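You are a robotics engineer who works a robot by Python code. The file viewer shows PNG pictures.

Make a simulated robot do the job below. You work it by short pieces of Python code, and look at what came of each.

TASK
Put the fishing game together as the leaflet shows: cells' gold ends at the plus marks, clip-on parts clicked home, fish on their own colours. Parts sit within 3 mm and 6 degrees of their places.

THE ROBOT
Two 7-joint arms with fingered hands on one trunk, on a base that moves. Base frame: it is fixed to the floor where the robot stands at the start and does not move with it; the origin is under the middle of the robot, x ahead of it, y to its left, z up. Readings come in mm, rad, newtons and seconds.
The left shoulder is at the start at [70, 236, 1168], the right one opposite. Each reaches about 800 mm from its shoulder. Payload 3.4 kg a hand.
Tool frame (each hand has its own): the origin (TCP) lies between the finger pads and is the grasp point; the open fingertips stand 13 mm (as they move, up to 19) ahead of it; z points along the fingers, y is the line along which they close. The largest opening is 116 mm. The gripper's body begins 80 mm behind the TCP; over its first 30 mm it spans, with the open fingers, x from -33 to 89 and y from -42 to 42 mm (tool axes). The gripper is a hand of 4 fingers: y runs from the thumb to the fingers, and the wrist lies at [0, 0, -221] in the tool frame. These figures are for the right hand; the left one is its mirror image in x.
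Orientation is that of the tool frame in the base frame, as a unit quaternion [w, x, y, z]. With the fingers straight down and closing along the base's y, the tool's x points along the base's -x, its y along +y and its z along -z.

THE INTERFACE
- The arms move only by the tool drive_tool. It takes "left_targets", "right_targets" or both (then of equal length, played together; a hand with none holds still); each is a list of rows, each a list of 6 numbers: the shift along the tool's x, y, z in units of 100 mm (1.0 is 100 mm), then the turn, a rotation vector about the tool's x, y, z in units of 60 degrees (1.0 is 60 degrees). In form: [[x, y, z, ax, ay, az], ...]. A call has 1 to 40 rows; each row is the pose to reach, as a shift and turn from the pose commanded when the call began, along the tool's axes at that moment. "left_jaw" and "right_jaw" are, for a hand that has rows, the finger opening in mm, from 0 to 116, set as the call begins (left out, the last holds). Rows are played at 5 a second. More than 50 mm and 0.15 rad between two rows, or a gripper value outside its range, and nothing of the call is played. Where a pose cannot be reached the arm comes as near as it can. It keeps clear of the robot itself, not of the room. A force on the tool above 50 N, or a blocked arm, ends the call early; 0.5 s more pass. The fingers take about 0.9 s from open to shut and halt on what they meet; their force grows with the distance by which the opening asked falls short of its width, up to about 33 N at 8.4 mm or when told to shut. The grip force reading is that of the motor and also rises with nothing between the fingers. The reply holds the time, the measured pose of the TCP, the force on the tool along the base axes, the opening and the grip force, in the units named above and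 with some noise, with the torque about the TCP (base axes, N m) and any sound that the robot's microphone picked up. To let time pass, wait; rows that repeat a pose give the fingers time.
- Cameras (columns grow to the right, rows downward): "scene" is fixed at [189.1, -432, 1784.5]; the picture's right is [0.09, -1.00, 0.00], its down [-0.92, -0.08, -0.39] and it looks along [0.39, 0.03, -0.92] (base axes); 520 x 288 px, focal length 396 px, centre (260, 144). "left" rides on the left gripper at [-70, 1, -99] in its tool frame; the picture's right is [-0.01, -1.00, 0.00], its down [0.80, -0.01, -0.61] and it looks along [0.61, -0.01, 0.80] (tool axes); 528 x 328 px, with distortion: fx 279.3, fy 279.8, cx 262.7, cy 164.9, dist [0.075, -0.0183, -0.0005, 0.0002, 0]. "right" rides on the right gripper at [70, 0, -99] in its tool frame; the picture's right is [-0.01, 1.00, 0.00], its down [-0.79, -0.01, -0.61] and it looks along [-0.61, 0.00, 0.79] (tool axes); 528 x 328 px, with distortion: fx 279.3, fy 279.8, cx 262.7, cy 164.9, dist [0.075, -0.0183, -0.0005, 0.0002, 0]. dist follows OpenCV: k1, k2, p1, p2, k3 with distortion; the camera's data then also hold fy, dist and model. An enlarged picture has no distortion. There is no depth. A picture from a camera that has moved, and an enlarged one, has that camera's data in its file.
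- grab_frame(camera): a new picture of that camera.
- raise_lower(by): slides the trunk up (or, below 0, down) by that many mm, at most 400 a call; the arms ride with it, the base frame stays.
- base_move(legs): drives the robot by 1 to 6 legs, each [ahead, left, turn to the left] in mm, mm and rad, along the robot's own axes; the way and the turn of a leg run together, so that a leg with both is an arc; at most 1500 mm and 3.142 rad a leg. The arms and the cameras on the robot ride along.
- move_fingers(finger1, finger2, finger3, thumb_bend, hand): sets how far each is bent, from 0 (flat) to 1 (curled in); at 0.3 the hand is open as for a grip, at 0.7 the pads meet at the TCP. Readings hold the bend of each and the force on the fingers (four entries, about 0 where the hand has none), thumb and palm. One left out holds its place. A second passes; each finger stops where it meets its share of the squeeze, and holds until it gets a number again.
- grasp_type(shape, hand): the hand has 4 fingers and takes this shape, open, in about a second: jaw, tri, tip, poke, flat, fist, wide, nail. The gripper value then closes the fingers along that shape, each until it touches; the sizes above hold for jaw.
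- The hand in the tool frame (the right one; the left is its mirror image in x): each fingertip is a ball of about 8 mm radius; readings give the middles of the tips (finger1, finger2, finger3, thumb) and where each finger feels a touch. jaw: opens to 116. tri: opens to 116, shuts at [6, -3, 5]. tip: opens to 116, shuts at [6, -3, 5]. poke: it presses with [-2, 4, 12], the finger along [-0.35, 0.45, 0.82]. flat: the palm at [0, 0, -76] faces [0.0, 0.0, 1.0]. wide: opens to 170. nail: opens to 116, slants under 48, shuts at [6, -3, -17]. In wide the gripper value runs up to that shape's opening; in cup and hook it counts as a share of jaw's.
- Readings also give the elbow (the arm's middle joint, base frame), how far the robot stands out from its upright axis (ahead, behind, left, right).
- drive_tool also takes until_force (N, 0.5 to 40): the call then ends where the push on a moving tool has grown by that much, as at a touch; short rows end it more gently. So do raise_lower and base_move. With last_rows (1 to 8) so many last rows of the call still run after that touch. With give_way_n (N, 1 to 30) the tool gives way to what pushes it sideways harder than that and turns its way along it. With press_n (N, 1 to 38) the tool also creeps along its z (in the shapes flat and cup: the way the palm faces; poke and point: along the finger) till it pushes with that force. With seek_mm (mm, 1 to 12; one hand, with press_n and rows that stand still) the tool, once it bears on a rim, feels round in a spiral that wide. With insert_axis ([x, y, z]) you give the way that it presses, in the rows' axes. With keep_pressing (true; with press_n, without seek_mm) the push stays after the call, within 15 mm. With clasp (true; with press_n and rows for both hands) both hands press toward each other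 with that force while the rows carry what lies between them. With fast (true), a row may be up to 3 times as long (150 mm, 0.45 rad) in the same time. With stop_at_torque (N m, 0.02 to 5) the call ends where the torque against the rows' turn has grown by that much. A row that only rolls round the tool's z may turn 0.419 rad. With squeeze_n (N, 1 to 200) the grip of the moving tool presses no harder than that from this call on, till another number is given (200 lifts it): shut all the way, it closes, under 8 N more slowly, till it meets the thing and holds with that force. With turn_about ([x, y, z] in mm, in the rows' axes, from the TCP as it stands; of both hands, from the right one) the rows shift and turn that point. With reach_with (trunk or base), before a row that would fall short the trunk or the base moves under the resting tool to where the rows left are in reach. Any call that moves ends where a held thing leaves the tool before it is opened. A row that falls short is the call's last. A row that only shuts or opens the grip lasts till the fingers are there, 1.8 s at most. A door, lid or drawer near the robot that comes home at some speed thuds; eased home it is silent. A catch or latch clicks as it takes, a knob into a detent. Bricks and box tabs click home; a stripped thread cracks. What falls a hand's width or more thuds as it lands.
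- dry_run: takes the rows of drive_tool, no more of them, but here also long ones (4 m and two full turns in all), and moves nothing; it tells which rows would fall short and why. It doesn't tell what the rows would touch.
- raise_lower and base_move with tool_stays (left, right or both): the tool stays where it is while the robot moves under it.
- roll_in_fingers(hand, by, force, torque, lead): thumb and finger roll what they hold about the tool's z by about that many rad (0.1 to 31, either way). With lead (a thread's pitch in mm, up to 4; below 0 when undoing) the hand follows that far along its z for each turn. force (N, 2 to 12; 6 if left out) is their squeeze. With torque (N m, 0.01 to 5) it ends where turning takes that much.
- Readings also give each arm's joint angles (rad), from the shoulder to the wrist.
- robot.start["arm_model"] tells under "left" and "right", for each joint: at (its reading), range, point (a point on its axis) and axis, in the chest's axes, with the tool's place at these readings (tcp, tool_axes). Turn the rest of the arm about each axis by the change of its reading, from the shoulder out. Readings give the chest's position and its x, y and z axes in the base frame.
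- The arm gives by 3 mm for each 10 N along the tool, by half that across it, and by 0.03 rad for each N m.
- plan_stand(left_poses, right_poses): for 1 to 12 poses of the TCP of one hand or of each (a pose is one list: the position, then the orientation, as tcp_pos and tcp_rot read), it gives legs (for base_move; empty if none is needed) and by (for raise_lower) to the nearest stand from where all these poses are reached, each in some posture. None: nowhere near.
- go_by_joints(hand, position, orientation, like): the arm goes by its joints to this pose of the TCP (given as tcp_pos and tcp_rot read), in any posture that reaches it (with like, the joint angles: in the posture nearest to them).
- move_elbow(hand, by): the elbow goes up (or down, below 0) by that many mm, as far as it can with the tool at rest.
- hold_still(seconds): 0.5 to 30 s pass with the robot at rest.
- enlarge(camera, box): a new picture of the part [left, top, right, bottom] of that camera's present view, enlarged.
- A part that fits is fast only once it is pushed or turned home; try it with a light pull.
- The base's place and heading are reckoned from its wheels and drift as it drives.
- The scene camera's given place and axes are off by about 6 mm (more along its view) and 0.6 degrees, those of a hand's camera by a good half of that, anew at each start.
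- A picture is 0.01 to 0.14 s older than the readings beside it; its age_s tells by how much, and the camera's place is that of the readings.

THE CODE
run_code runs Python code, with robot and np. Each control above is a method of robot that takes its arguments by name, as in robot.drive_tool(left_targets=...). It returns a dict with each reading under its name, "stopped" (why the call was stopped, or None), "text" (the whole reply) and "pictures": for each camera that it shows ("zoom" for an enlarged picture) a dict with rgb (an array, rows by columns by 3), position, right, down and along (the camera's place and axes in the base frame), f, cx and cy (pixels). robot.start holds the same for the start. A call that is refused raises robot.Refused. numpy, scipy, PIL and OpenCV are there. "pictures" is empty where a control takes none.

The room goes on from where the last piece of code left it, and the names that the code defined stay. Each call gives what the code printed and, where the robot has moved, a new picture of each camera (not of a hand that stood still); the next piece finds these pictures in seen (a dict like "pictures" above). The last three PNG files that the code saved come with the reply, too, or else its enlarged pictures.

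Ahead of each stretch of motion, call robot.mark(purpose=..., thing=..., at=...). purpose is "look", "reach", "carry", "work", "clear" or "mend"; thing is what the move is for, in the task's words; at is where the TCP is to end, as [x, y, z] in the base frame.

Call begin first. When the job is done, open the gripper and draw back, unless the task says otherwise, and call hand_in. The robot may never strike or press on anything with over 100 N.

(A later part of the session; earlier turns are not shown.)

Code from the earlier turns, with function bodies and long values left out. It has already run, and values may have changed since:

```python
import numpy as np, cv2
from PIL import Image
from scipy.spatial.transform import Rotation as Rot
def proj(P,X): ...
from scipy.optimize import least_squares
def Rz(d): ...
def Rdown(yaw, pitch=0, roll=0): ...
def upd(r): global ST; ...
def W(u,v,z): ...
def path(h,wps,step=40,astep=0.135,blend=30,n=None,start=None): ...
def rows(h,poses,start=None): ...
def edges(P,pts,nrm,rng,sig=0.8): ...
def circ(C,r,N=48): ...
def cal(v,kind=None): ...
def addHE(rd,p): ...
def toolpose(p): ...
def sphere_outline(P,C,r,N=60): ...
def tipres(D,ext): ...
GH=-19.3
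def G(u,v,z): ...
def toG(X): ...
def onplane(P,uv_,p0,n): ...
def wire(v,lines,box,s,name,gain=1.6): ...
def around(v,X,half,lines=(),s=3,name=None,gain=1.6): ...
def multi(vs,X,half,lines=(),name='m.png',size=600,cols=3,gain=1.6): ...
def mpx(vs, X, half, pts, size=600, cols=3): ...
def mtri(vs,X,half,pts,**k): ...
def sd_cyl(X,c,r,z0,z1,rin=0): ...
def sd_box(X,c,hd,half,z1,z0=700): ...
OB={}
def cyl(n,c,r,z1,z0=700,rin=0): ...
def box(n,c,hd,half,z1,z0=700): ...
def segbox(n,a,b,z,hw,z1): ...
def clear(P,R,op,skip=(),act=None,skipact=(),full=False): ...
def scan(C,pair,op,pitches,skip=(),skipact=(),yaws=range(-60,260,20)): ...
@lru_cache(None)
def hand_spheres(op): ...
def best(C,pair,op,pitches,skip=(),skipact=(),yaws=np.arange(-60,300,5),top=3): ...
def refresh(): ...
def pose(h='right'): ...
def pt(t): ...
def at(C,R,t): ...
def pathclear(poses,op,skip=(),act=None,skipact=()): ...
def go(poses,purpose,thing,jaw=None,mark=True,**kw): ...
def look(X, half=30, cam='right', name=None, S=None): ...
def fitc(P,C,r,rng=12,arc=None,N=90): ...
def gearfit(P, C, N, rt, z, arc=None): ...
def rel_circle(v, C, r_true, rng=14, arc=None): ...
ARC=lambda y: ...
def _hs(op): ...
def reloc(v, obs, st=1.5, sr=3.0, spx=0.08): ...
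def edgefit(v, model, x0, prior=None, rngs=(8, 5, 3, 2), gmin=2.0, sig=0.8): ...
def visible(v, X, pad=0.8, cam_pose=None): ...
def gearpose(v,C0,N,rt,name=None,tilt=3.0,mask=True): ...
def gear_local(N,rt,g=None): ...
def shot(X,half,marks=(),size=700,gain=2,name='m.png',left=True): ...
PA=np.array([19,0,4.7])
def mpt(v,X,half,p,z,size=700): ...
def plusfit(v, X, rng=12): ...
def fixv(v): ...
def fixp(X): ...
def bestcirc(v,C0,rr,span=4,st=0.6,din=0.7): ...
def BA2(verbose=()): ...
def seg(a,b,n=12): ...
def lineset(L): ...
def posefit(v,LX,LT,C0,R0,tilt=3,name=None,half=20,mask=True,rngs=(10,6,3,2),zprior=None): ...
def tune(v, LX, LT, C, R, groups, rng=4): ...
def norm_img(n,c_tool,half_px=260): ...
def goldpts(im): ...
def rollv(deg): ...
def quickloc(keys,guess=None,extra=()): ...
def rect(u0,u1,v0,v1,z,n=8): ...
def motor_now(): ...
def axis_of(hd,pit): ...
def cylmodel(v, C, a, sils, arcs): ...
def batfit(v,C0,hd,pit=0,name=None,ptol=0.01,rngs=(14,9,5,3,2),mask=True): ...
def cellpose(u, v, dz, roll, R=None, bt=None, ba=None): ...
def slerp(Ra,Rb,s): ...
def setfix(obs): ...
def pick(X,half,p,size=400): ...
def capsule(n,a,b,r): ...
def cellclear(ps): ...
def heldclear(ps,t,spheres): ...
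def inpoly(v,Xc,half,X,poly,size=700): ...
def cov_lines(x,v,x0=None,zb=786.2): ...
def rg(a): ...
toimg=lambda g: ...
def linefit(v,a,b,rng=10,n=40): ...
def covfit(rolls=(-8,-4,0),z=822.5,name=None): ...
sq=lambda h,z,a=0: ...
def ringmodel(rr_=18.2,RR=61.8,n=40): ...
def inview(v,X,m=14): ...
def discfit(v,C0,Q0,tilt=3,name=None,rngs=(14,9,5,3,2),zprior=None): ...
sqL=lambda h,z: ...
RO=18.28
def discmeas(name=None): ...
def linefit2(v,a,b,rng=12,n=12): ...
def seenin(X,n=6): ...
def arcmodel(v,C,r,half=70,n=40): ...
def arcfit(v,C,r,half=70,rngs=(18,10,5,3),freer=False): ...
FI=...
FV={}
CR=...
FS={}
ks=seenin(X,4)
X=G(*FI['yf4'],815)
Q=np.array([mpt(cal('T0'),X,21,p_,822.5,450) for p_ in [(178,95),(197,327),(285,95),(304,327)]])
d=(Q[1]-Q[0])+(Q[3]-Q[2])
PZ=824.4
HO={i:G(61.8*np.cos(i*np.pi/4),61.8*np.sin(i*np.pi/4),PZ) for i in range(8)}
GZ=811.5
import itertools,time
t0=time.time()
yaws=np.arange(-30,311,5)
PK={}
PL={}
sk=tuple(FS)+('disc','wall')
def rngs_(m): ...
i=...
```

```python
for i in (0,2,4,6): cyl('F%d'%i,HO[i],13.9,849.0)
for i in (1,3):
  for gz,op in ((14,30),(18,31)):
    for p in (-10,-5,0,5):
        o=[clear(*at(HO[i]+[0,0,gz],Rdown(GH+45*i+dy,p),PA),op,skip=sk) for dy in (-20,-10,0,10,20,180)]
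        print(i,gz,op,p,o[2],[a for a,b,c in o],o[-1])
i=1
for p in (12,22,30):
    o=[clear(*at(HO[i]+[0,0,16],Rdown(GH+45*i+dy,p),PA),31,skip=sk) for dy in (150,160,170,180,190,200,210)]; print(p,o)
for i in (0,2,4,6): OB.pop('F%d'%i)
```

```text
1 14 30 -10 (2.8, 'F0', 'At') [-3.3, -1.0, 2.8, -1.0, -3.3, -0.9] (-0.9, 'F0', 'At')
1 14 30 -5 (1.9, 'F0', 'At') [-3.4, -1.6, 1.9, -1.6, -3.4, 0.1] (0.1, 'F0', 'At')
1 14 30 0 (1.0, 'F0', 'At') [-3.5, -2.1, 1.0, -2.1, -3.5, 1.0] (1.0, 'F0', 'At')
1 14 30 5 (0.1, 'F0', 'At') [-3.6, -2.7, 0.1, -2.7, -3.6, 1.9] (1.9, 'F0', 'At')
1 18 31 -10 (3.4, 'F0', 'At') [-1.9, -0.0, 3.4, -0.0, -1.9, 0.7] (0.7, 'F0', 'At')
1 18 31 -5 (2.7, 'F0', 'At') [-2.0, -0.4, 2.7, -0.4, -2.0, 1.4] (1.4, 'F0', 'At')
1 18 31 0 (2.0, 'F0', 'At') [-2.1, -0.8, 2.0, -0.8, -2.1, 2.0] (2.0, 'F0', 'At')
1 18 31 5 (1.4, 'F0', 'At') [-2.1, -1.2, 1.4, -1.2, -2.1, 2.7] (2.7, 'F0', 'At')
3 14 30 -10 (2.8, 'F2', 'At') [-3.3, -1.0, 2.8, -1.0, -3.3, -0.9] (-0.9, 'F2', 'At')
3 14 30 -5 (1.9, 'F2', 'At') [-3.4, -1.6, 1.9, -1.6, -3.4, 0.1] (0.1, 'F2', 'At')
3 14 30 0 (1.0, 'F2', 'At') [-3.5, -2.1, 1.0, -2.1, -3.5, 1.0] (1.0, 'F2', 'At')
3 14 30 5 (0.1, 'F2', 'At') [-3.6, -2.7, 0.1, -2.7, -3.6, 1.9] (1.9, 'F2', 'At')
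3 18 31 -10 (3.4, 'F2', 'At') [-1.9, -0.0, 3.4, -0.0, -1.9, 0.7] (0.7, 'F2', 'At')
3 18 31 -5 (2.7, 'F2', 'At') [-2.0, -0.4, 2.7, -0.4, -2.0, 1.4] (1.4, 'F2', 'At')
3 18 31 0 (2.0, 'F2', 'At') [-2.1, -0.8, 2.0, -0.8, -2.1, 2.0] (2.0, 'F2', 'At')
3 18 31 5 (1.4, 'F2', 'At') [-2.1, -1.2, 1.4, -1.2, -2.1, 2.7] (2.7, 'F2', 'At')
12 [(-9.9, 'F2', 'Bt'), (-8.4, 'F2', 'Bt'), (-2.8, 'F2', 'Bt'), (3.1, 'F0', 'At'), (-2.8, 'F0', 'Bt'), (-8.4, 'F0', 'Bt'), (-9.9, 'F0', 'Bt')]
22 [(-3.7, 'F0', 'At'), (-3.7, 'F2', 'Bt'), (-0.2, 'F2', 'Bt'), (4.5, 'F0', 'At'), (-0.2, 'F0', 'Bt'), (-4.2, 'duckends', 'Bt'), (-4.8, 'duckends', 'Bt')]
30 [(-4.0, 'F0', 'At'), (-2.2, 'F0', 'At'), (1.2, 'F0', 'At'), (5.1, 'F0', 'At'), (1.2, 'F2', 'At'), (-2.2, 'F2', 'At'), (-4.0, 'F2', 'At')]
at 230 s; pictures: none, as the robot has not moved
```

```python
t0=time.time()
def cl(C,yaw,p,op,skip): return clear(*at(C,Rdown(yaw,p),PA),op,skip=skip)[0]
YMAX={'rf3':235,'rf4':230,'yf4':255,'yf3':270}
def cands(k,holes,gz,pitches,skp,need):
    c,h=FS[k]; D0=(70.7-h+90)%180-90; out=[]
    for D in (D0,D0-180*np.sign(D0)):
        if abs(D)>110: continue
        for p in pitches:
            for yp in (np.arange(20,300,7.5) if k[0]=='r' else (25.7,115.7,205.7,295.7)):
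                y0=yp-D
                if y0<15 or y0>YMAX.get(k,290): continue
                c1=cl([c[0],c[1],798+gz],y0,p,38,skp)
                if c1<5: continue
                for i in holes:
                    c2=cl(HO[i]+[0,0,gz],yp,p,31,sk)
                    if c2>=need: out.append((k,i,p,y0,yp,c1,c2))
    return out
CA={}
for k in ('rf1','rf2','rf3','rf4'): CA[k]=cands(k,(0,2,4,6),15,(8,20),(k,'floor'),7)
for i in (0,2,4,6): cyl('F%d'%i,HO[i],13.9,849.0)
for k in ('yf1','yf2','yf3','yf4'): CA[k]=cands(k,(1,3,5,7),18.5,(-5,30),(k,'floor','rf1','rf2','rf3','rf4'),2.5)
for i in (0,2,4,6): OB.pop('F%d'%i)
print({k:len(v_) for k,v_ in CA.items()},time.time()-t0)
def leg(a,b,ya,yb,pa,pb): d=np.linalg.norm((a-b)[:2])+70; rot=np.hypot(ya-yb,pa-pb); return max(d/170,rot/36)+0.004*rot+0.001*d
states={(frozenset(),frozenset(),None):(0,[])}
for step in range(8):
    new={}
    for (fs,hs,last),(cost,seq) in states.items():
        pos,yw,pp=(G(0,0,0),250,18) if last is None else (HO[last[1]],last[4],last[2])
        for k in CA:
            if k in fs or (k[0]=='r')!=(step<4): continue
            for cd in CA[k]:
                if cd[1] in hs: continue
                c=cost+leg(pos,FS[k][0],yw,cd[3],pp,cd[2])+leg(FS[k][0],HO[cd[1]],cd[3],cd[4],0,0)
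                key=(fs|{k},hs|{cd[1]},cd)
                if key not in new or c<new[key][0]: new[key]=(c,seq+[cd])
    states=dict(sorted(new.items(),key=lambda x:x[1][0])[:1500])
for key,(c,seq) in list(states.items())[:2]:
    print(round(c,1))
    for s in seq: print('  ',s[0],s[1],s[2],np.round(s[3:],1))
PLAN=list(states.values())[0][1]
```

```text
{'rf1': 90, 'rf2': 30, 'rf3': 66, 'rf4': 62, 'yf1': 9, 'yf2': 15, 'yf3': 7, 'yf4': 9} 2.664970874786377
36.6
   rf2 0 20 [239.2 162.5  23.   11.4]
   rf3 6 20 [158.5 222.5   6.9  19.2]
   rf4 4 20 [220.5 140.   18.5  23.3]
   rf1 2 8 [ 96.4 125.    8.5   7. ]
   yf3 1 -5 [71.8 25.7 14.9  2.9]
   yf1 3 -5 [ 50.9 115.7   8.8   2.9]
   yf2 7 30 [126.3 205.7  12.5   3.6]
   yf4 5 30 [229.8 295.7  33.2   3.6]
36.8
   rf1 2 20 [216.4 245.    8.2   7.9]
   rf2 4 20 [239.2 162.5  23.   30.8]
   rf3 0 20 [ 98.5 162.5  23.1  11.4]
   rf4 6 20 [153.   72.5  11.9  10.8]
   yf4 7 30 [ 49.8 115.7  36.4   5.1]
   yf3 1 -5 [71.8 25.7 14.9  2.9]
   yf1 3 -5 [ 50.9 115.7   8.8   2.9]
   yf2 5 -5 [126.3 205.7  12.3   2.9]
at 230 s; pictures: none, as the robot has not moved
```

```python
def lift_and_go(tgt,Rt,op,up=30,via=None,zmid=None,pre=2,step=36,hov=22):
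    P,R=pose(); A0=pt(PA)
    w0=(P+[0,0,1.5],R); w1=at(A0+[0,0,up+12],R,PA); w3=at(tgt+[0,0,hov],slerp(R,Rt,0.97),PA)
    zm=zmid or max(A0[2]+up+12,tgt[2]+hov)
    m=(A0+tgt)/2 if via is None else np.array(via,float); m=np.array([m[0],m[1],zm])
    return [(P+[0,0,0.3],R),w0][2-pre:]+path('right',[w1,at(m,slerp(R,Rt,0.55),PA),w3,at(tgt,Rt,PA)],step=step,start=w0,blend=24)
def report(ps,op,skip=()):
    o=[clear(*p_,op,skip=skip)[:2] for p_ in ps]; print(len(ps),o)
    t=robot.dry_run(right_targets=rows('right',ps))['text']
    if 'every row' not in t: print(t)
    return 'every row' in t
k,hole,pp,y0,y1,_,_=PLAN[0]
c,h=FS[k]; tg=np.array([c[0],c[1],798+15+28]); Rf=Rdown(y0,pp)
ps=lift_and_go(tg,Rf,39,up=32,via=G(-3,110,0))
if report(ps,39) and pathclear(ps[2:],39,skip=('duck',))[0]>1:
    r=go(ps,'reach','red fish',jaw=39,squeeze_n=8)
    X=np.array([c[0],c[1],808]); v=look(X,30,name='R85'); around(v,X,26,[circ([c[0],c[1],800.5],14.3),circ([c[0],c[1],786.2],9),circ(c,13)],900,'m.png',1.8)
    vs=look(G(0,0,860),40,'scene',name='T7'); around(vs,G(0,0,860),35,[seg(G(0,20,862),G(0,-20,868),20)],600,'s.png',1.5)
```

```text
11 [(4.7, 'duck'), (4.7, 'duck'), (9.8, 'duck'), (28.4, 'duckends'), (36.2, 'duckhead'), (46.5, 'duckends'), (68.0, 'duckends'), (61.0, 'rf2'), (39.6, 'rf2'), (23.9, 'rf2'), (14.8, 'rf2')]
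t 233.8 stop None P [ 552.41 -281.64  849.54] yaw/pitch/roll [-120.46   20.39   -0.01] F [0.2, -0.2, -0.2] w 39.3 gf 0.0
  q [1.435, 0.126, -1.798, 1.817, -1.649, 1.703, -1.236] el [504.0, -498.2, 1122.2] tips [[19.1, 27.7, 5.3], [-19.5, 27.3, 3.9], [-19.5, -26.8, 4.8], [17.6, -28.1, 4.9]] ff [0.0, 0.1, 0.0, 0.0, 0.0, 0.0]
  >> right joints allow a turn about the tool's z of: [4.189, -1.745]
  err [-0.58  1.29 -2.38] [-0.33  0.21  0.3 ]
at 234 s; pictures: scene, right, m.png, s.png
```

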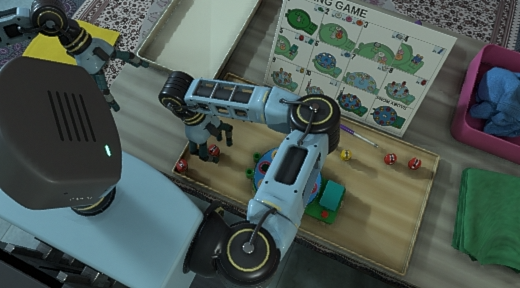

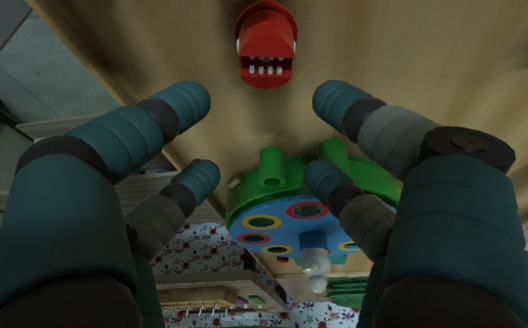

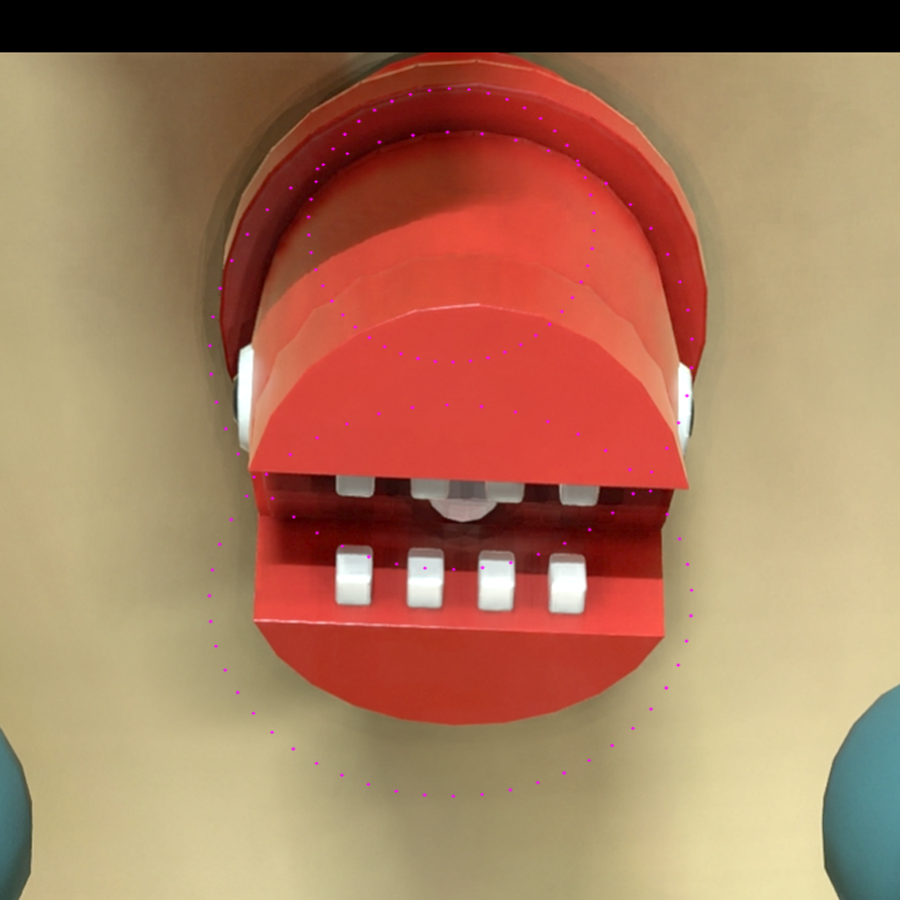

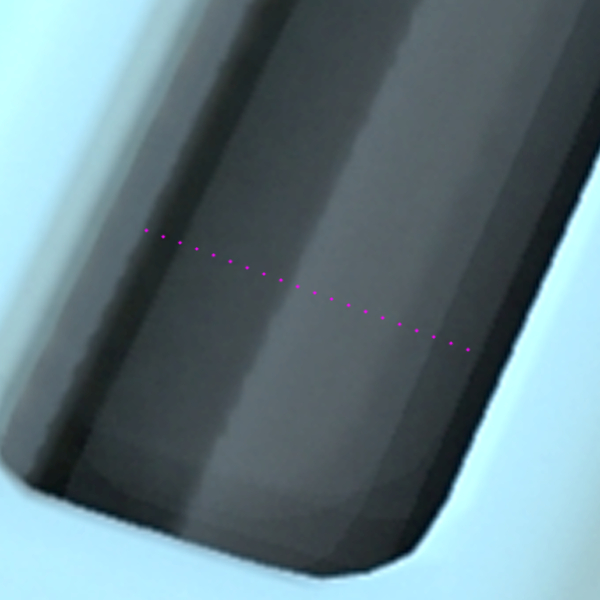

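```python
def fishmodel(v,C,h,g,parts=False):
    RF,tf,RB,y0,yc,zc,al=g; X=[];T=[];N=[]; al=np.radians(al); hl=np.sqrt(RB**2-y0**2); tm=np.arccos(y0/RB)
    for sg in (1,-1):
        s=np.linspace(-0.9,0.9,16)*hl; X.append(np.c_[s,0*s+sg*yc,0*s+zc]); T.append(np.tile([1.,0,0],(16,1)))
        t=np.linspace(-0.92,0.92,24)*tm; dy=RB*np.cos(t)-y0
        X.append(np.c_[RB*np.sin(t),sg*(yc+dy*np.cos(al)),zc-dy*np.sin(al)]); T.append(np.c_[np.cos(t),-sg*np.sin(t)*np.cos(al),np.sin(t)*np.sin(al)])
    w=v['position']-C; a0=np.arctan2(w[1],w[0])-np.radians(h)
    for r_,z_,hf,n in ((RF,tf,88,30),(RF,0,70,24),(RB,tf,55,16)):
        t=a0+np.radians(np.linspace(-hf,hf,n)); X.append(np.c_[r_*np.cos(t),r_*np.sin(t),0*t+z_]); T.append(np.c_[-np.sin(t),np.cos(t),0*t])
    return np.vstack(X),np.vstack(T)
g0=np.array([14.3,2.5,12.2,3.6,4.9,24.3,12.])
# first poses from the jaw corners
v85=cal('R85'); X=np.array([c[0],c[1],808])
Q=np.array([mpt(v85,X,26,p_,820.3,900) for p_ in [(248,471),(688,489),(254,620),(664,637)]]); print(Q.mean(0)-c,np.linalg.norm(Q[1]-Q[0]),np.linalg.norm(Q[3]-Q[2]),np.linalg.norm(Q[2]+Q[3]-Q[0]-Q[1])/2)
items=[(v85,Q.mean(0)-[0,0,24.3],147.3)]
for kk,pts in (('yf2',[(125,360),(338,343),(147,408),(356,392)]),('yf1',[(165,382),(392,330),(180,425),(403,378)])):
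    vv=cal('L'+kk); Xc=G(*FI[kk],805); Q=np.array([mpt(vv,Xc,26,p_,822.3,480) for p_ in pts]); print(kk,Q.mean(0)-FS[kk][0],np.linalg.norm(Q[1]-Q[0]),np.linalg.norm(Q[3]-Q[2]),np.linalg.norm(Q[2]+Q[3]-Q[0]-Q[1])/2)
    items.append((vv,Q.mean(0)-[0,0,24.3],FS[kk][1]))
ims=[around(vv,C_+[0,0,10],24,[fishmodel(vv,C_,h_,g0)[0]@Rz(h_).T+C_],640,None,1.7) for vv,C_,h_ in items]
Image.fromarray(np.hstack(ims)).save('m.png')
```

```text
[ 1.81  1.52 -2.2 ] 22.91426783018989 22.87188741157202 9.620469871788973
yf2 [ 2.5   0.49 -0.2 ] 22.78321297736816 22.903532640690706 9.740177813862399
yf1 [ 2.38 -0.04 -0.2 ] 23.08824501312046 23.095390421601223 10.419411996113352
at 234 s; pictures: m.png
```

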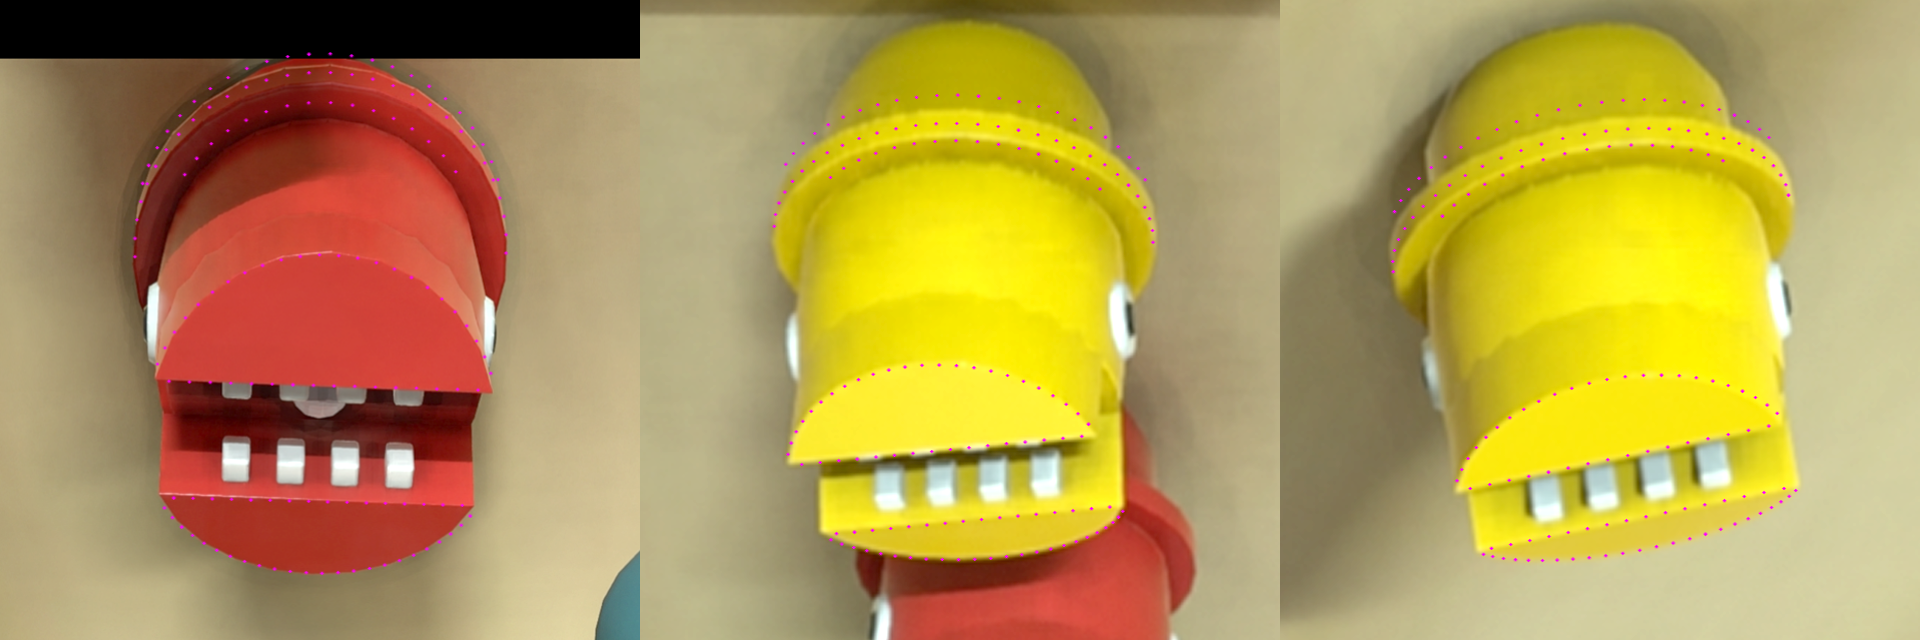

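```python
g=np.array([14.2,2.5,12.0,3.4,4.8,22.9,12.])
y=np.r_[g,np.concatenate([np.r_[C_+[0,0,1.4],h_] for vv,C_,h_ in items])]; y0_=y.copy()
def pts(y,i):
    vv=items[i][0]; C_=y[7+4*i:10+4*i]; h_=y[10+4*i]; X,T=fishmodel(vv,C_,h_,y[:7]); return X@Rz(h_).T+C_,T@Rz(h_).T
for rg_ in (0.7,0.5,0.3,0.25):
    D=[]
    for i,(vv,_,_) in enumerate(items):
        X,T=pts(y,i); p=proj(vv,X); t=proj(vv,X+0.01*T)-p; t/=np.linalg.norm(t,axis=1)[:,None]; n=np.stack([t[:,1],-t[:,0]],-1)
        sc=vv['f']/np.linalg.norm(X[0]-vv['position']); s,gq=edges(vv,p,n,max(2,int(rg_*sc)),0.8); D.append((p+s[:,None]*n,n,sc))
    def f(y):
        o=[np.sum((proj(items[i][0],pts(y,i)[0])-D[i][0])*D[i][1],1)/D[i][2] for i in range(3)]
        return np.r_[np.concatenate(o),(y[11:14]-y0_[11:14])*0.2,(y[15:18]-y0_[15:18])*0.2]
    so=least_squares(f,y,loss='soft_l1',f_scale=0.05); y=so.x
print(y,np.median(np.abs(so.fun))); FG=y[:7].copy()
ims=[around(items[i][0],items[i][1]+[0,0,10],24,[pts(y,i)[0],circ(y[7+4*i:10+4*i]-[0,0,13],9.5)],640,None,1.7) for i in range(3)]
Image.fromarray(np.hstack(ims)).save('m.png'); Cf=y[7:10].copy(); hf=y[10]
```

```text
[  14.31    2.61   11.78    2.9     4.81   22.98   12.82  563.   -267.56  797.13  146.42  577.06 -223.53  799.44  170.35  708.79 -290.85  799.32    5.5 ] 0.05020646480318555
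at 234 s; pictures: m.png
```

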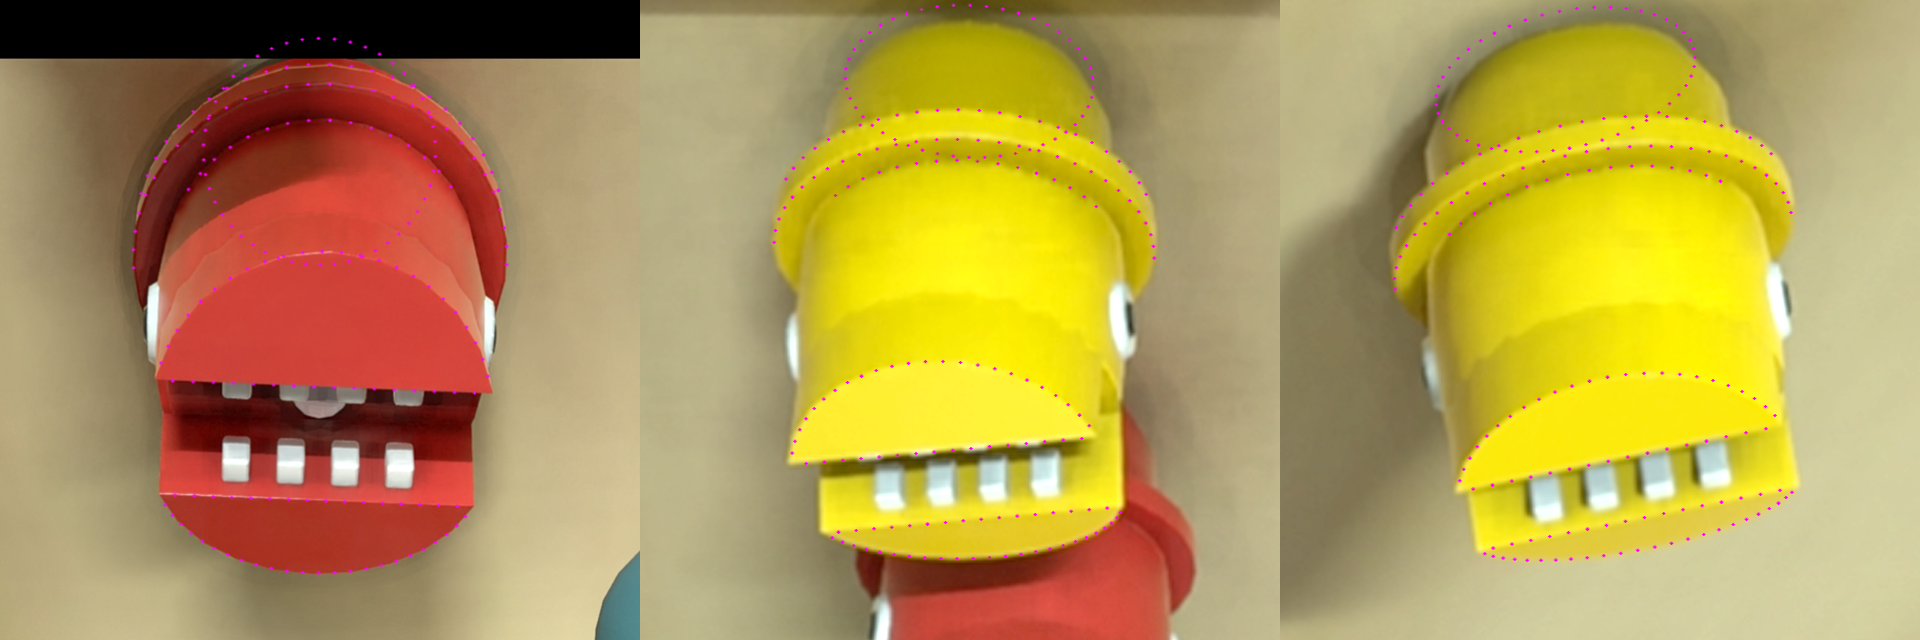

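```python
from scipy.ndimage import gaussian_filter, map_coordinates
def coarse(v,X,T,span=5,st=0.25):
    # shift in the picture plane that puts the model on the strongest edges
    im=np.sqrt(v['rgb'].astype(np.float32)); sc=v['f']/((X.mean(0)-v['position'])@v['along']); sg=max(0.8,0.15*sc)
    gx=np.stack([gaussian_filter(im[...,c],sg,order=(0,1)) for c in range(3)],-1); gy=np.stack([gaussian_filter(im[...,c],sg,order=(1,0)) for c in range(3)],-1)
    p=proj(v,X); t=proj(v,X+0.01*T)-p; t/=np.linalg.norm(t,axis=1)[:,None]; n=np.stack([t[:,1],-t[:,0]],-1)
    s=np.arange(-span,span+.01,st); dx,dy=np.meshgrid(s,s); H_,W_=im.shape[:2]
    xi=np.clip((p[:,0,None]+dx.ravel()*sc).astype(int),0,W_-1); yi=np.clip((p[:,1,None]+dy.ravel()*sc).astype(int),0,H_-1)
    a=np.linalg.norm(gx[yi,xi]*n[:,0,None,None]+gy[yi,xi]*n[:,1,None,None],axis=-1); b=np.linalg.norm(gx[yi,xi]*t[:,0,None,None]+gy[yi,xi]*t[:,1,None,None],axis=-1)
    S=np.sqrt(np.clip(a-b,0,np.percentile(a,97))).mean(0); i=S.argmax()
    return dx.ravel()[i]*v['right']+dy.ravel()[i]*v['down']
def fishfit(C0,Q0,tilt=0.01,span=5,name=None,vn=None,zprior=None):
    v=look(C0+Q0[:,2]*10,30,name=vn); h=np.degrees(np.arctan2(Q0[1,0],Q0[0,0]))
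    LX,LT=fishmodel(v,C0,h,FG); X=LX@Q0.T+C0; m=inview(v,X,8)&visible(v,X,1.5); LX,LT=LX[m],LT[m]
    if span: C0=C0+coarse(v,LX@Q0.T+C0,LT@Q0.T,span)
    C,Q,xx,e=posefit(v,LX,LT,C0,Q0,tilt=tilt,name=name,half=24,mask=False,rngs=(9,6,4,3,2),zprior=zprior)
    ypr=Rot.from_matrix(Q).as_euler('ZYX',degrees=True); P,R=pose(); yw=np.degrees(np.arctan2(-R[1,0],-R[0,0]))
    print('fish',toG(C),'ypr',ypr,'e',round(e,2),'n',m.sum(),'PA-C',Rz(yw).T@(pt(PA)-C))
    return C,Q,e
def grabfish(C,Q,Rf,gz,thing):
    tg=C+[0,0,gz]
    ps=path('right',[at(tg+[0,0,12],Rf,PA),at(tg,Rf,PA)],step=10,blend=5)
    r=go(ps,'reach',thing,until_force=4)
    return fishfit(C,Q,name='m.png')
Cf,Qf,e=fishfit(np.array([c[0],c[1],798.5]),Rz(h))
hf=Rot.from_matrix(Qf).as_euler('ZYX',degrees=True)[0]
Cf,Qf,e=grabfish(Cf,Qf,Rf,12.6,'red fish')
```

```text
fish [ -7.07 209.76 797.17] ypr [146.41  -0.01  -0.  ] e 0.3 n 150 PA-C [ 1.36 -1.98 41.34]
t 235.6 stop None P [ 555.2  -281.57  820.5 ] yaw/pitch/roll [-120.68   20.19   -0.22] F [-1.0, -1.5, 0.0] w 39.3 gf 0.0
  q [1.389, 0.113, -1.847, 1.765, -1.7, 1.653, -1.251] el [505.9, -498.5, 1113.7] tips [[19.1, 27.7, 5.3], [-19.5, 27.3, 3.9], [-19.5, -26.8, 4.8], [17.6, -28.1, 4.9]] ff [0.0, 0.0, 0.0, 0.0, 0.1, 0.0]
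  >> right joints allow a turn about the tool's z of: [4.363, -1.745]
  err [ 0.5  -0.08 -0.19] [-0.06  0.28  0.01]
fish [ -6.6  210.48 797.43] ypr [146.69  -0.05   0.02] e 0.39 n 150 PA-C [ 0.64  0.11 12.1 ]
at 236 s; pictures: scene, right, m.png
```

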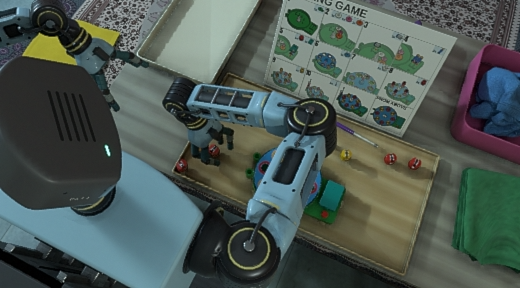

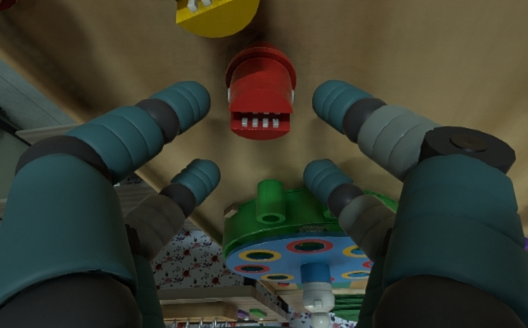

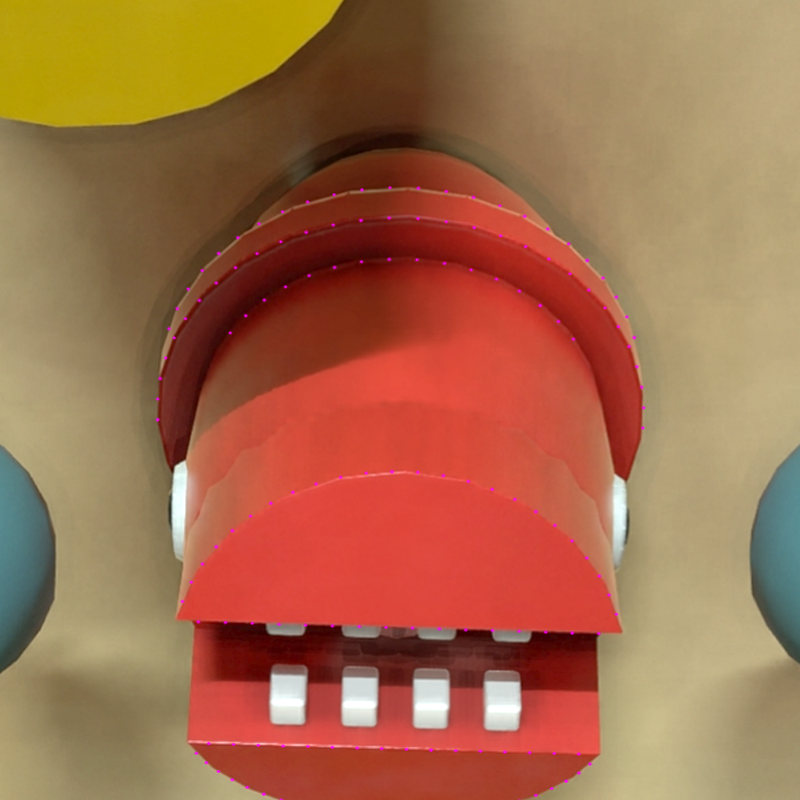

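```python
def closefish(C,Q,gz,thing,sq=6):
    P,R=pose(); d=C+[0,0,gz]-pt(PA); d=np.clip(d,-2.5,2.5)*0.9
    r=go([(P+d,R)]*6,'reach',thing,jaw=0,squeeze_n=sq); ff=r['right_finger forces']
    if min(ff[0],ff[4])<2:
        r=upd(robot.hold_still(seconds=0.6)); refresh(); ff=r['right_finger forces']; print('ff',ff)
    C,Q,e=fishfit(C,Q,tilt=4,span=3)
    return C,Q,min(ff[0],ff[4])>2
FSP=[[0,0,-5,11.5],[0,0,2,14.5],[0,0,12,14]]
def carryfish(k,C,Q,hole,y1,thing,via=None,zmid=None,hov=19,bias=(0.7,0.3,0),run=True):
    global f_t,f_R
    OB.pop(k,None); P,R=pose(); f_t=R.T@(C-P); f_R=R.T@Q
    opts=[Rz(GH+90+a)@f_R.T for a in (0,180)]
    Rh=min(opts,key=lambda Rr:abs((np.degrees(np.arctan2(-Rr[1,0],-Rr[0,0]))-y1+180)%360-180))
    tg=HO[hole]+[0,0,hov]+Rz(GH)@np.array(bias)
    zm=zmid or PZ+hov+18; m=(C+tg)/2 if via is None else np.array(via,float)
    w1=at([C[0],C[1],max(C[2]+48,0)],slerp(R,Rh,0.08),f_t); w2=at([m[0],m[1],zm],slerp(R,Rh,0.6),f_t); w3=at([tg[0],tg[1],max(tg[2]+14,zm-4)],slerp(R,Rh,0.98),f_t)
    ps=path('right',[w1,w2,w3,at(tg,Rh,f_t)],step=34,astep=0.135,blend=24)
    hc=heldclear(ps,f_t,FSP); pc=pathclear(ps,(20,0)); print('held',hc,'hand',pc)
    ok=report(ps,(20,0)) and min(hc)[0]>2 and pc[0]>2
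    if ok and run: go(ps,'carry',thing); return hoverfit(hole)
    print('NOT RUN')
def ringloc(hole,name=None):
    # the disc's rings as this picture places them
    v=look(HO[hole],75,S=3.5,name=name); LX,LT=ringmodel(RO,n=60); X=LX@Rz(GH).T+G(0,0,PZ); T=LT@Rz(GH).T
    m=(np.linalg.norm((X-HO[hole])[:,:2],axis=1)<70)&((X-v['position'])@v['along']>30); X,T=X[m],T[m]
    m=inview(v,X)&visible(v,X,4); P,R=pose()
    S=[np.r_[P+R@f_t+[0,0,z],15.5] for z in (-8,2,12,20)]+[np.r_[G(0,0,z),17.5] for z in (832,845,858,868)]+[np.r_[HO[i]+[0,0,z],15.5] for i in range(8) if 'F%d'%i in OB for z in (4,14,20)]
    D=X-v['position']; D/=np.linalg.norm(D,axis=1)[:,None]
    for s in S: E=s[:3]-v['position']; m&=np.sqrt(np.maximum(E@E-(D@E)**2,0))>s[3]
    X,T=X[m],T[m]; d0=coarse(v,X,T,5); c0=HO[hole]
    mod=lambda x:((X-c0)@Rz(x[3]).T+c0+x[:3],T)
    x,e=edgefit(v,mod,np.r_[d0,0],lambda y:np.r_[y[:3]/1.5*0.3,y[3]/0.5*0.3],(8,5,3,2))
    return c0+x[:3],x,e,m.sum(),v,mod(x)[0]
def hoverfit(hole):
    P,R=pose(); C,Q,e=fishfit(P+R@f_t,R@f_R,tilt=4,span=3)
    H,x,e,n,v,Xm=ringloc(hole); pegb=C-Q[:,2]*12
    print('ring off',Rz(-GH)@x[:3],round(x[3],2),'e',round(e,2),'n',n,'peg bottom - hole',Rz(-GH)@(pegb-H))
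    LX,LT=fishmodel(v,C,np.degrees(np.arctan2(Q[1,0],Q[0,0])),FG)
    around(v,H+[0,0,12],55,[Xm,LX@Q.T+C],900,'m.png',1.6)
    return C,Q,H
Cf,Qf,ok=closefish(Cf,Qf,12.6,'red fish')
if ok: res=carryfish(k,Cf,Qf,hole,y1,'red fish',via=G(45,100,0))
```

```text
t 238.0 stop None P [ 555.13 -281.73  820.43] yaw/pitch/roll [-120.66   20.15   -0.23] F [0.3, 0.5, 0.6] w 10.9 gf 6.0
  q [1.389, 0.113, -1.847, 1.766, -1.7, 1.653, -1.253] el [505.9, -498.5, 1113.7] tips [[18.7, 19.7, 4.8], [-18.7, 6.4, 3.4], [-18.8, -4.6, 5.5], [17.4, -15.1, 4.7]] ff [4.5, 0.0, 0.0, 0.0, 4.6, 0.0]
  >> right_touch: [[18.2, 13.8, 4.5], -, -, [19.3, -10.0, 5.6]]
  >> right joints allow a turn about the tool's z of: [4.363, -1.745]
  err [-0.27 -0.72 -0.52] [ 0.04 -0.01  0.02]
fish [ -4.9  210.13 797.49] ypr [147.9   -0.42   0.08] e 0.31 n 145 PA-C [ 0.8  -1.61 11.98]
held [(10.6, 'floor'), (28.5, 'yf2'), (45.9, 'floor'), (48.8, 'floor'), (44.2, 'hold1'), (34.3, 'hold1'), (31.3, 'hold1'), (23.1, 'disc'), (19.0, 'disc'), (18.0, 'disc'), (16.5, 'disc'), (11.4, 'disc'), (2.5, 'disc')] hand (6.7, 'duck', 'Bt')
13 [(19.8, 'yf2'), (36.9, 'yf2'), (50.1, 'yf2'), (63.5, 'hold1'), (53.3, 'hold1'), (50.1, 'hold1'), (44.0, 'disc'), (39.4, 'disc'), (24.0, 'duckends'), (14.0, 'duckends'), (10.9, 'duckhead'), (9.9, 'duckhead'), (6.7, 'duck')]
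t 241.2 stop None P [ 543.74 -480.85  865.49] yaw/pitch/roll [162.26  19.78  -0.03] F [-0.2, -1.0, -0.4] w 10.8 gf 6.0
  q [1.408, 0.929, -1.67, 1.883, -1.461, 1.592, -0.656] el [355.9, -651.0, 1136.6] tips [[18.7, 19.7, 4.8], [-18.7, 6.4, 3.4], [-19.1, -5.6, 3.7], [17.4, -15.1, 4.7]] ff [5.8, 0.0, 0.0, 0.0, 5.8, 0.0]
  >> right_touch: [[18.9, 13.6, 5.5], -, -, [18.6, -10.4, 5.2]]
  >> right joints allow a turn about the tool's z of: [3.665, -2.269]
  err [-0.01  0.46 -0.83] [ 0.12 -0.36  0.19]
fish [ 62.53   0.64 842.49] ypr [70.54 -1.37 -0.24] e 0.36 n 146 PA-C [ 0.94 -1.89 12.14]
ring off [ 1.15  0.15 -1.07] 0.28 e 0.22 n 91 peg bottom - hole [-0.36  0.78  7.17]
at 241 s; pictures: scene, right, m.png
```

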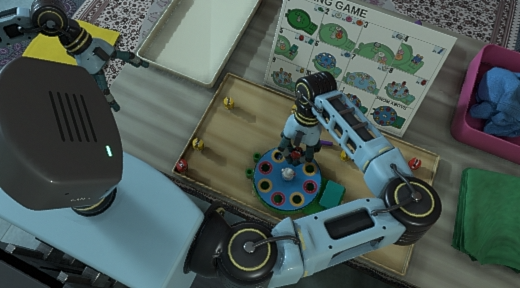

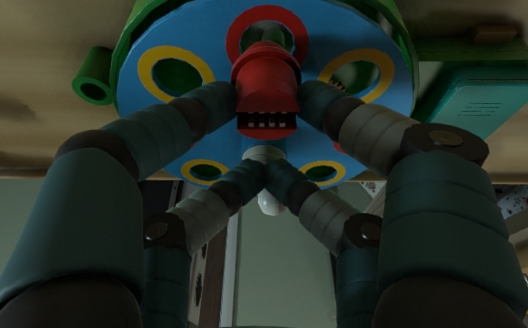

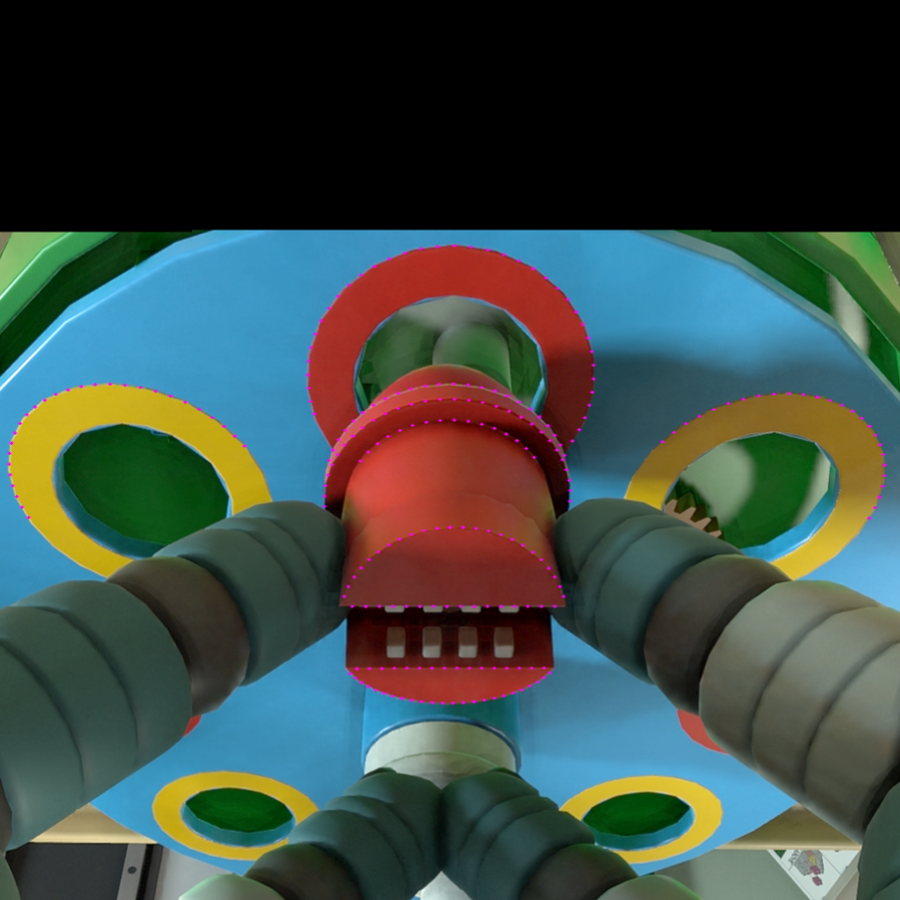

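```python
def seatfish(C,Q,H,thing,extra=0.3):
    P,R=pose(); t_=R.T@(C-P)
    h=Rot.from_matrix(Q).as_euler('ZYX',degrees=True)[0]; dh=(GH+90-h+90)%180-90
    w=np.cross(Q[:,2],[0,0,1.]); R2=Rz(dh)@Rot.from_rotvec(w*0.7).as_matrix()@R
    dz=C[2]-H[2]; xy=np.array([H[0],H[1],0]); c0=np.array([C[0],C[1],0])
    zs=[dz-2.5,dz-5.5]+list(np.linspace(dz-9.5,2,max(2,int((dz-11.5)/4)+2)))+[-extra]
    ps=[at(c0+(xy-c0)*(0.8 if i==0 else 1)+[0,0,H[2]+z],R2,t_) for i,z in enumerate(zs)]
    r=go(ps,'carry',thing,until_force=3)
    P,R=pose(); C2,Q2,e=fishfit(P+R@f_t,R@f_R,tilt=4,span=3)
    H2,x,e,n,v,Xm=ringloc(cur_hole); print('ring off',Rz(-GH)@x[:3],'e',round(e,2),'n',n,'collar - hole',Rz(-GH)@(C2-H2))
    around(v,H2+[0,0,8],40,[Xm],800,'m.png',1.6)
    return C2,Q2,H2,r
cur_hole=hole
Cf,Qf,Hf,r=seatfish(*res,'red fish')
```

```text
t 242.8 stop None P [ 542.98 -481.43  847.3 ] yaw/pitch/roll [161.89  19.96   1.22] F [0.6, -0.2, 0.3] w 10.8 gf 5.7
  q [1.379, 0.908, -1.691, 1.861, -1.499, 1.569, -0.654] el [359.4, -652.0, 1130.4] tips [[18.7, 19.7, 4.8], [-18.7, 6.4, 3.4], [-19.1, -5.6, 3.7], [17.4, -15.1, 4.7]] ff [6.2, 0.0, 0.0, 0.1, 6.3, 0.1]
  >> right_touch: [[19.4, 13.8, 4.7], -, -, [18.9, -10.1, 5.0]]
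  >> right joints allow a turn about the tool's z of: [3.665, -2.269]
  err [-1.16 -0.28  1.25] [-0.22  0.05 -0.11]
fish [ 62.42  -0.53 824.29] ypr [70.76 -0.02 -2.09] e 0.34 n 147 PA-C [ 1.4  -2.06 12.11]
ring off [ 0.91  0.09 -1.11] e 0.2 n 38 collar - hole [-0.28 -0.62  1.  ]
at 243 s; pictures: scene, right, m.png
```

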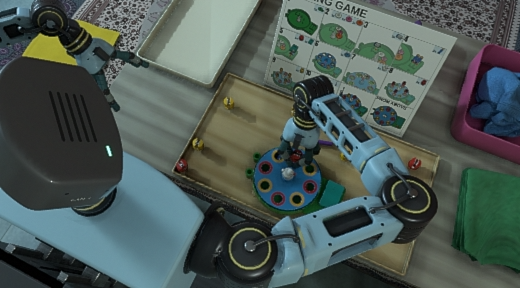

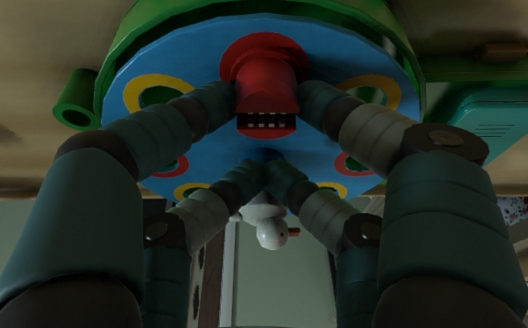

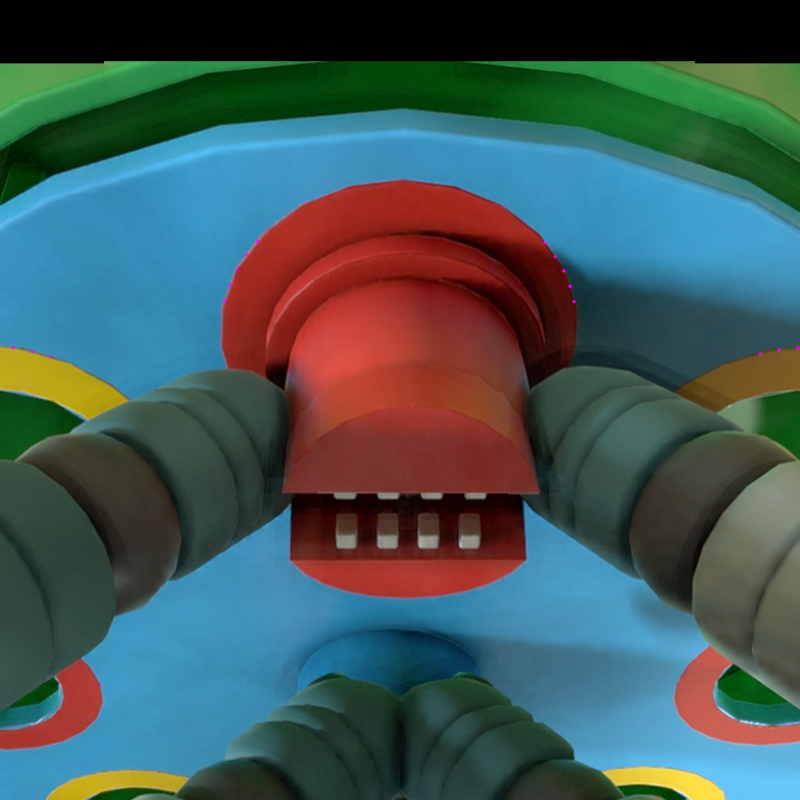

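```python
def nextfish(i,gz,thing,via=None,zmid=None,op=39,pre=2,up=30):
    global k,hole,pp,y0,y1,Rf,Cf,Qf,cur_hole
    k,hole,pp,y0,y1=PLAN[i][:5]; cur_hole=hole
    c,h=FS[k]; tg=np.array([c[0],c[1],798.3+41]); Rf=Rdown(y0,pp)
    ps=lift_and_go(tg,Rf,op,up=up,via=via,zmid=zmid,pre=pre)
    pc=pathclear(ps[pre+1:],op,skip=(LASTF,)); print(pc)
    if not(report(ps,op) and pc[0]>2): print('NOT RUN'); return
    go(ps,'reach',thing,jaw=op)
    Cf,Qf,e=fishfit(np.array([c[0],c[1],798.3]),Rz(h),span=6,name='h.png')
    if e<0.6 and np.linalg.norm(Cf-[c[0],c[1],798.3])<6: Cf,Qf,e=grabfish(Cf,Qf,Rf,gz,thing)
    else: print('CHECK FIT')
cyl('F0',HO[0],13.9,847.6); LASTF='F0'
nextfish(1,12.6,'red fish')
```

```text
(13.5, 'rf3', 'At')
12 [(2.4, 'disc'), (3.6, 'disc'), (6.9, 'F0'), (20.8, 'F0'), (26.4, 'F0'), (48.1, 'yf4'), (48.1, 'yf4'), (41.2, 'yf4'), (39.8, 'rf3'), (31.7, 'rf3'), (22.0, 'rf3'), (13.5, 'rf3')]
t 247.6 stop None P [ 563.55 -729.18  851.26] yaw/pitch/roll [158.42  20.29   0.1 ] F [0.4, 0.4, 0.4] w 38.8 gf 0.1
  q [1.396, 0.923, -1.66, 1.012, -1.501, 1.67, -1.456] el [358.7, -654.6, 1133.2] tips [[19.1, 28.4, 4.6], [-18.8, 27.6, 5.0], [-19.2, -26.8, 5.4], [17.9, -27.9, 4.8]] ff [0.0, 0.0, 0.0, 0.1, 0.0, 0.1]
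  >> right joints allow a turn about the tool's z of: [4.363, -1.396]
  err [-0.82 -0.1   1.05] [ 0.02  0.3  -0.01]
fish [ 164.47 -226.14  798.73] ypr [ 6.92 -0.07 -0.01] e 0.44 n 150 PA-C [ 2.25  0.36 41.54]
t 249.3 stop None P [ 566.42 -729.32  821.27] yaw/pitch/roll [158.6   19.83  -0.17] F [0.3, 0.1, 0.3] w 38.8 gf 0.0
  q [1.339, 0.881, -1.662, 0.946, -1.499, 1.607, -1.484] el [365.3, -649.5, 1122.6] tips [[19.1, 28.4, 4.6], [-18.8, 27.6, 5.0], [-19.2, -26.8, 5.4], [17.9, -27.9, 4.8]] ff [0.1, 0.0, 0.0, 0.0, 0.1, 0.0]
  >> right joints allow a turn about the tool's z of: [4.363, -1.396]
  err [ 0.7   0.35 -0.97] [ 0.09 -0.22  0.07]
fish [ 165.26 -226.38  798.09] ypr [ 6.71 -0.07 -0.01] e 0.65 n 150 PA-C [ 0.24 -0.84 12.32]
at 249 s; pictures: scene, right, h.png, m.png
```

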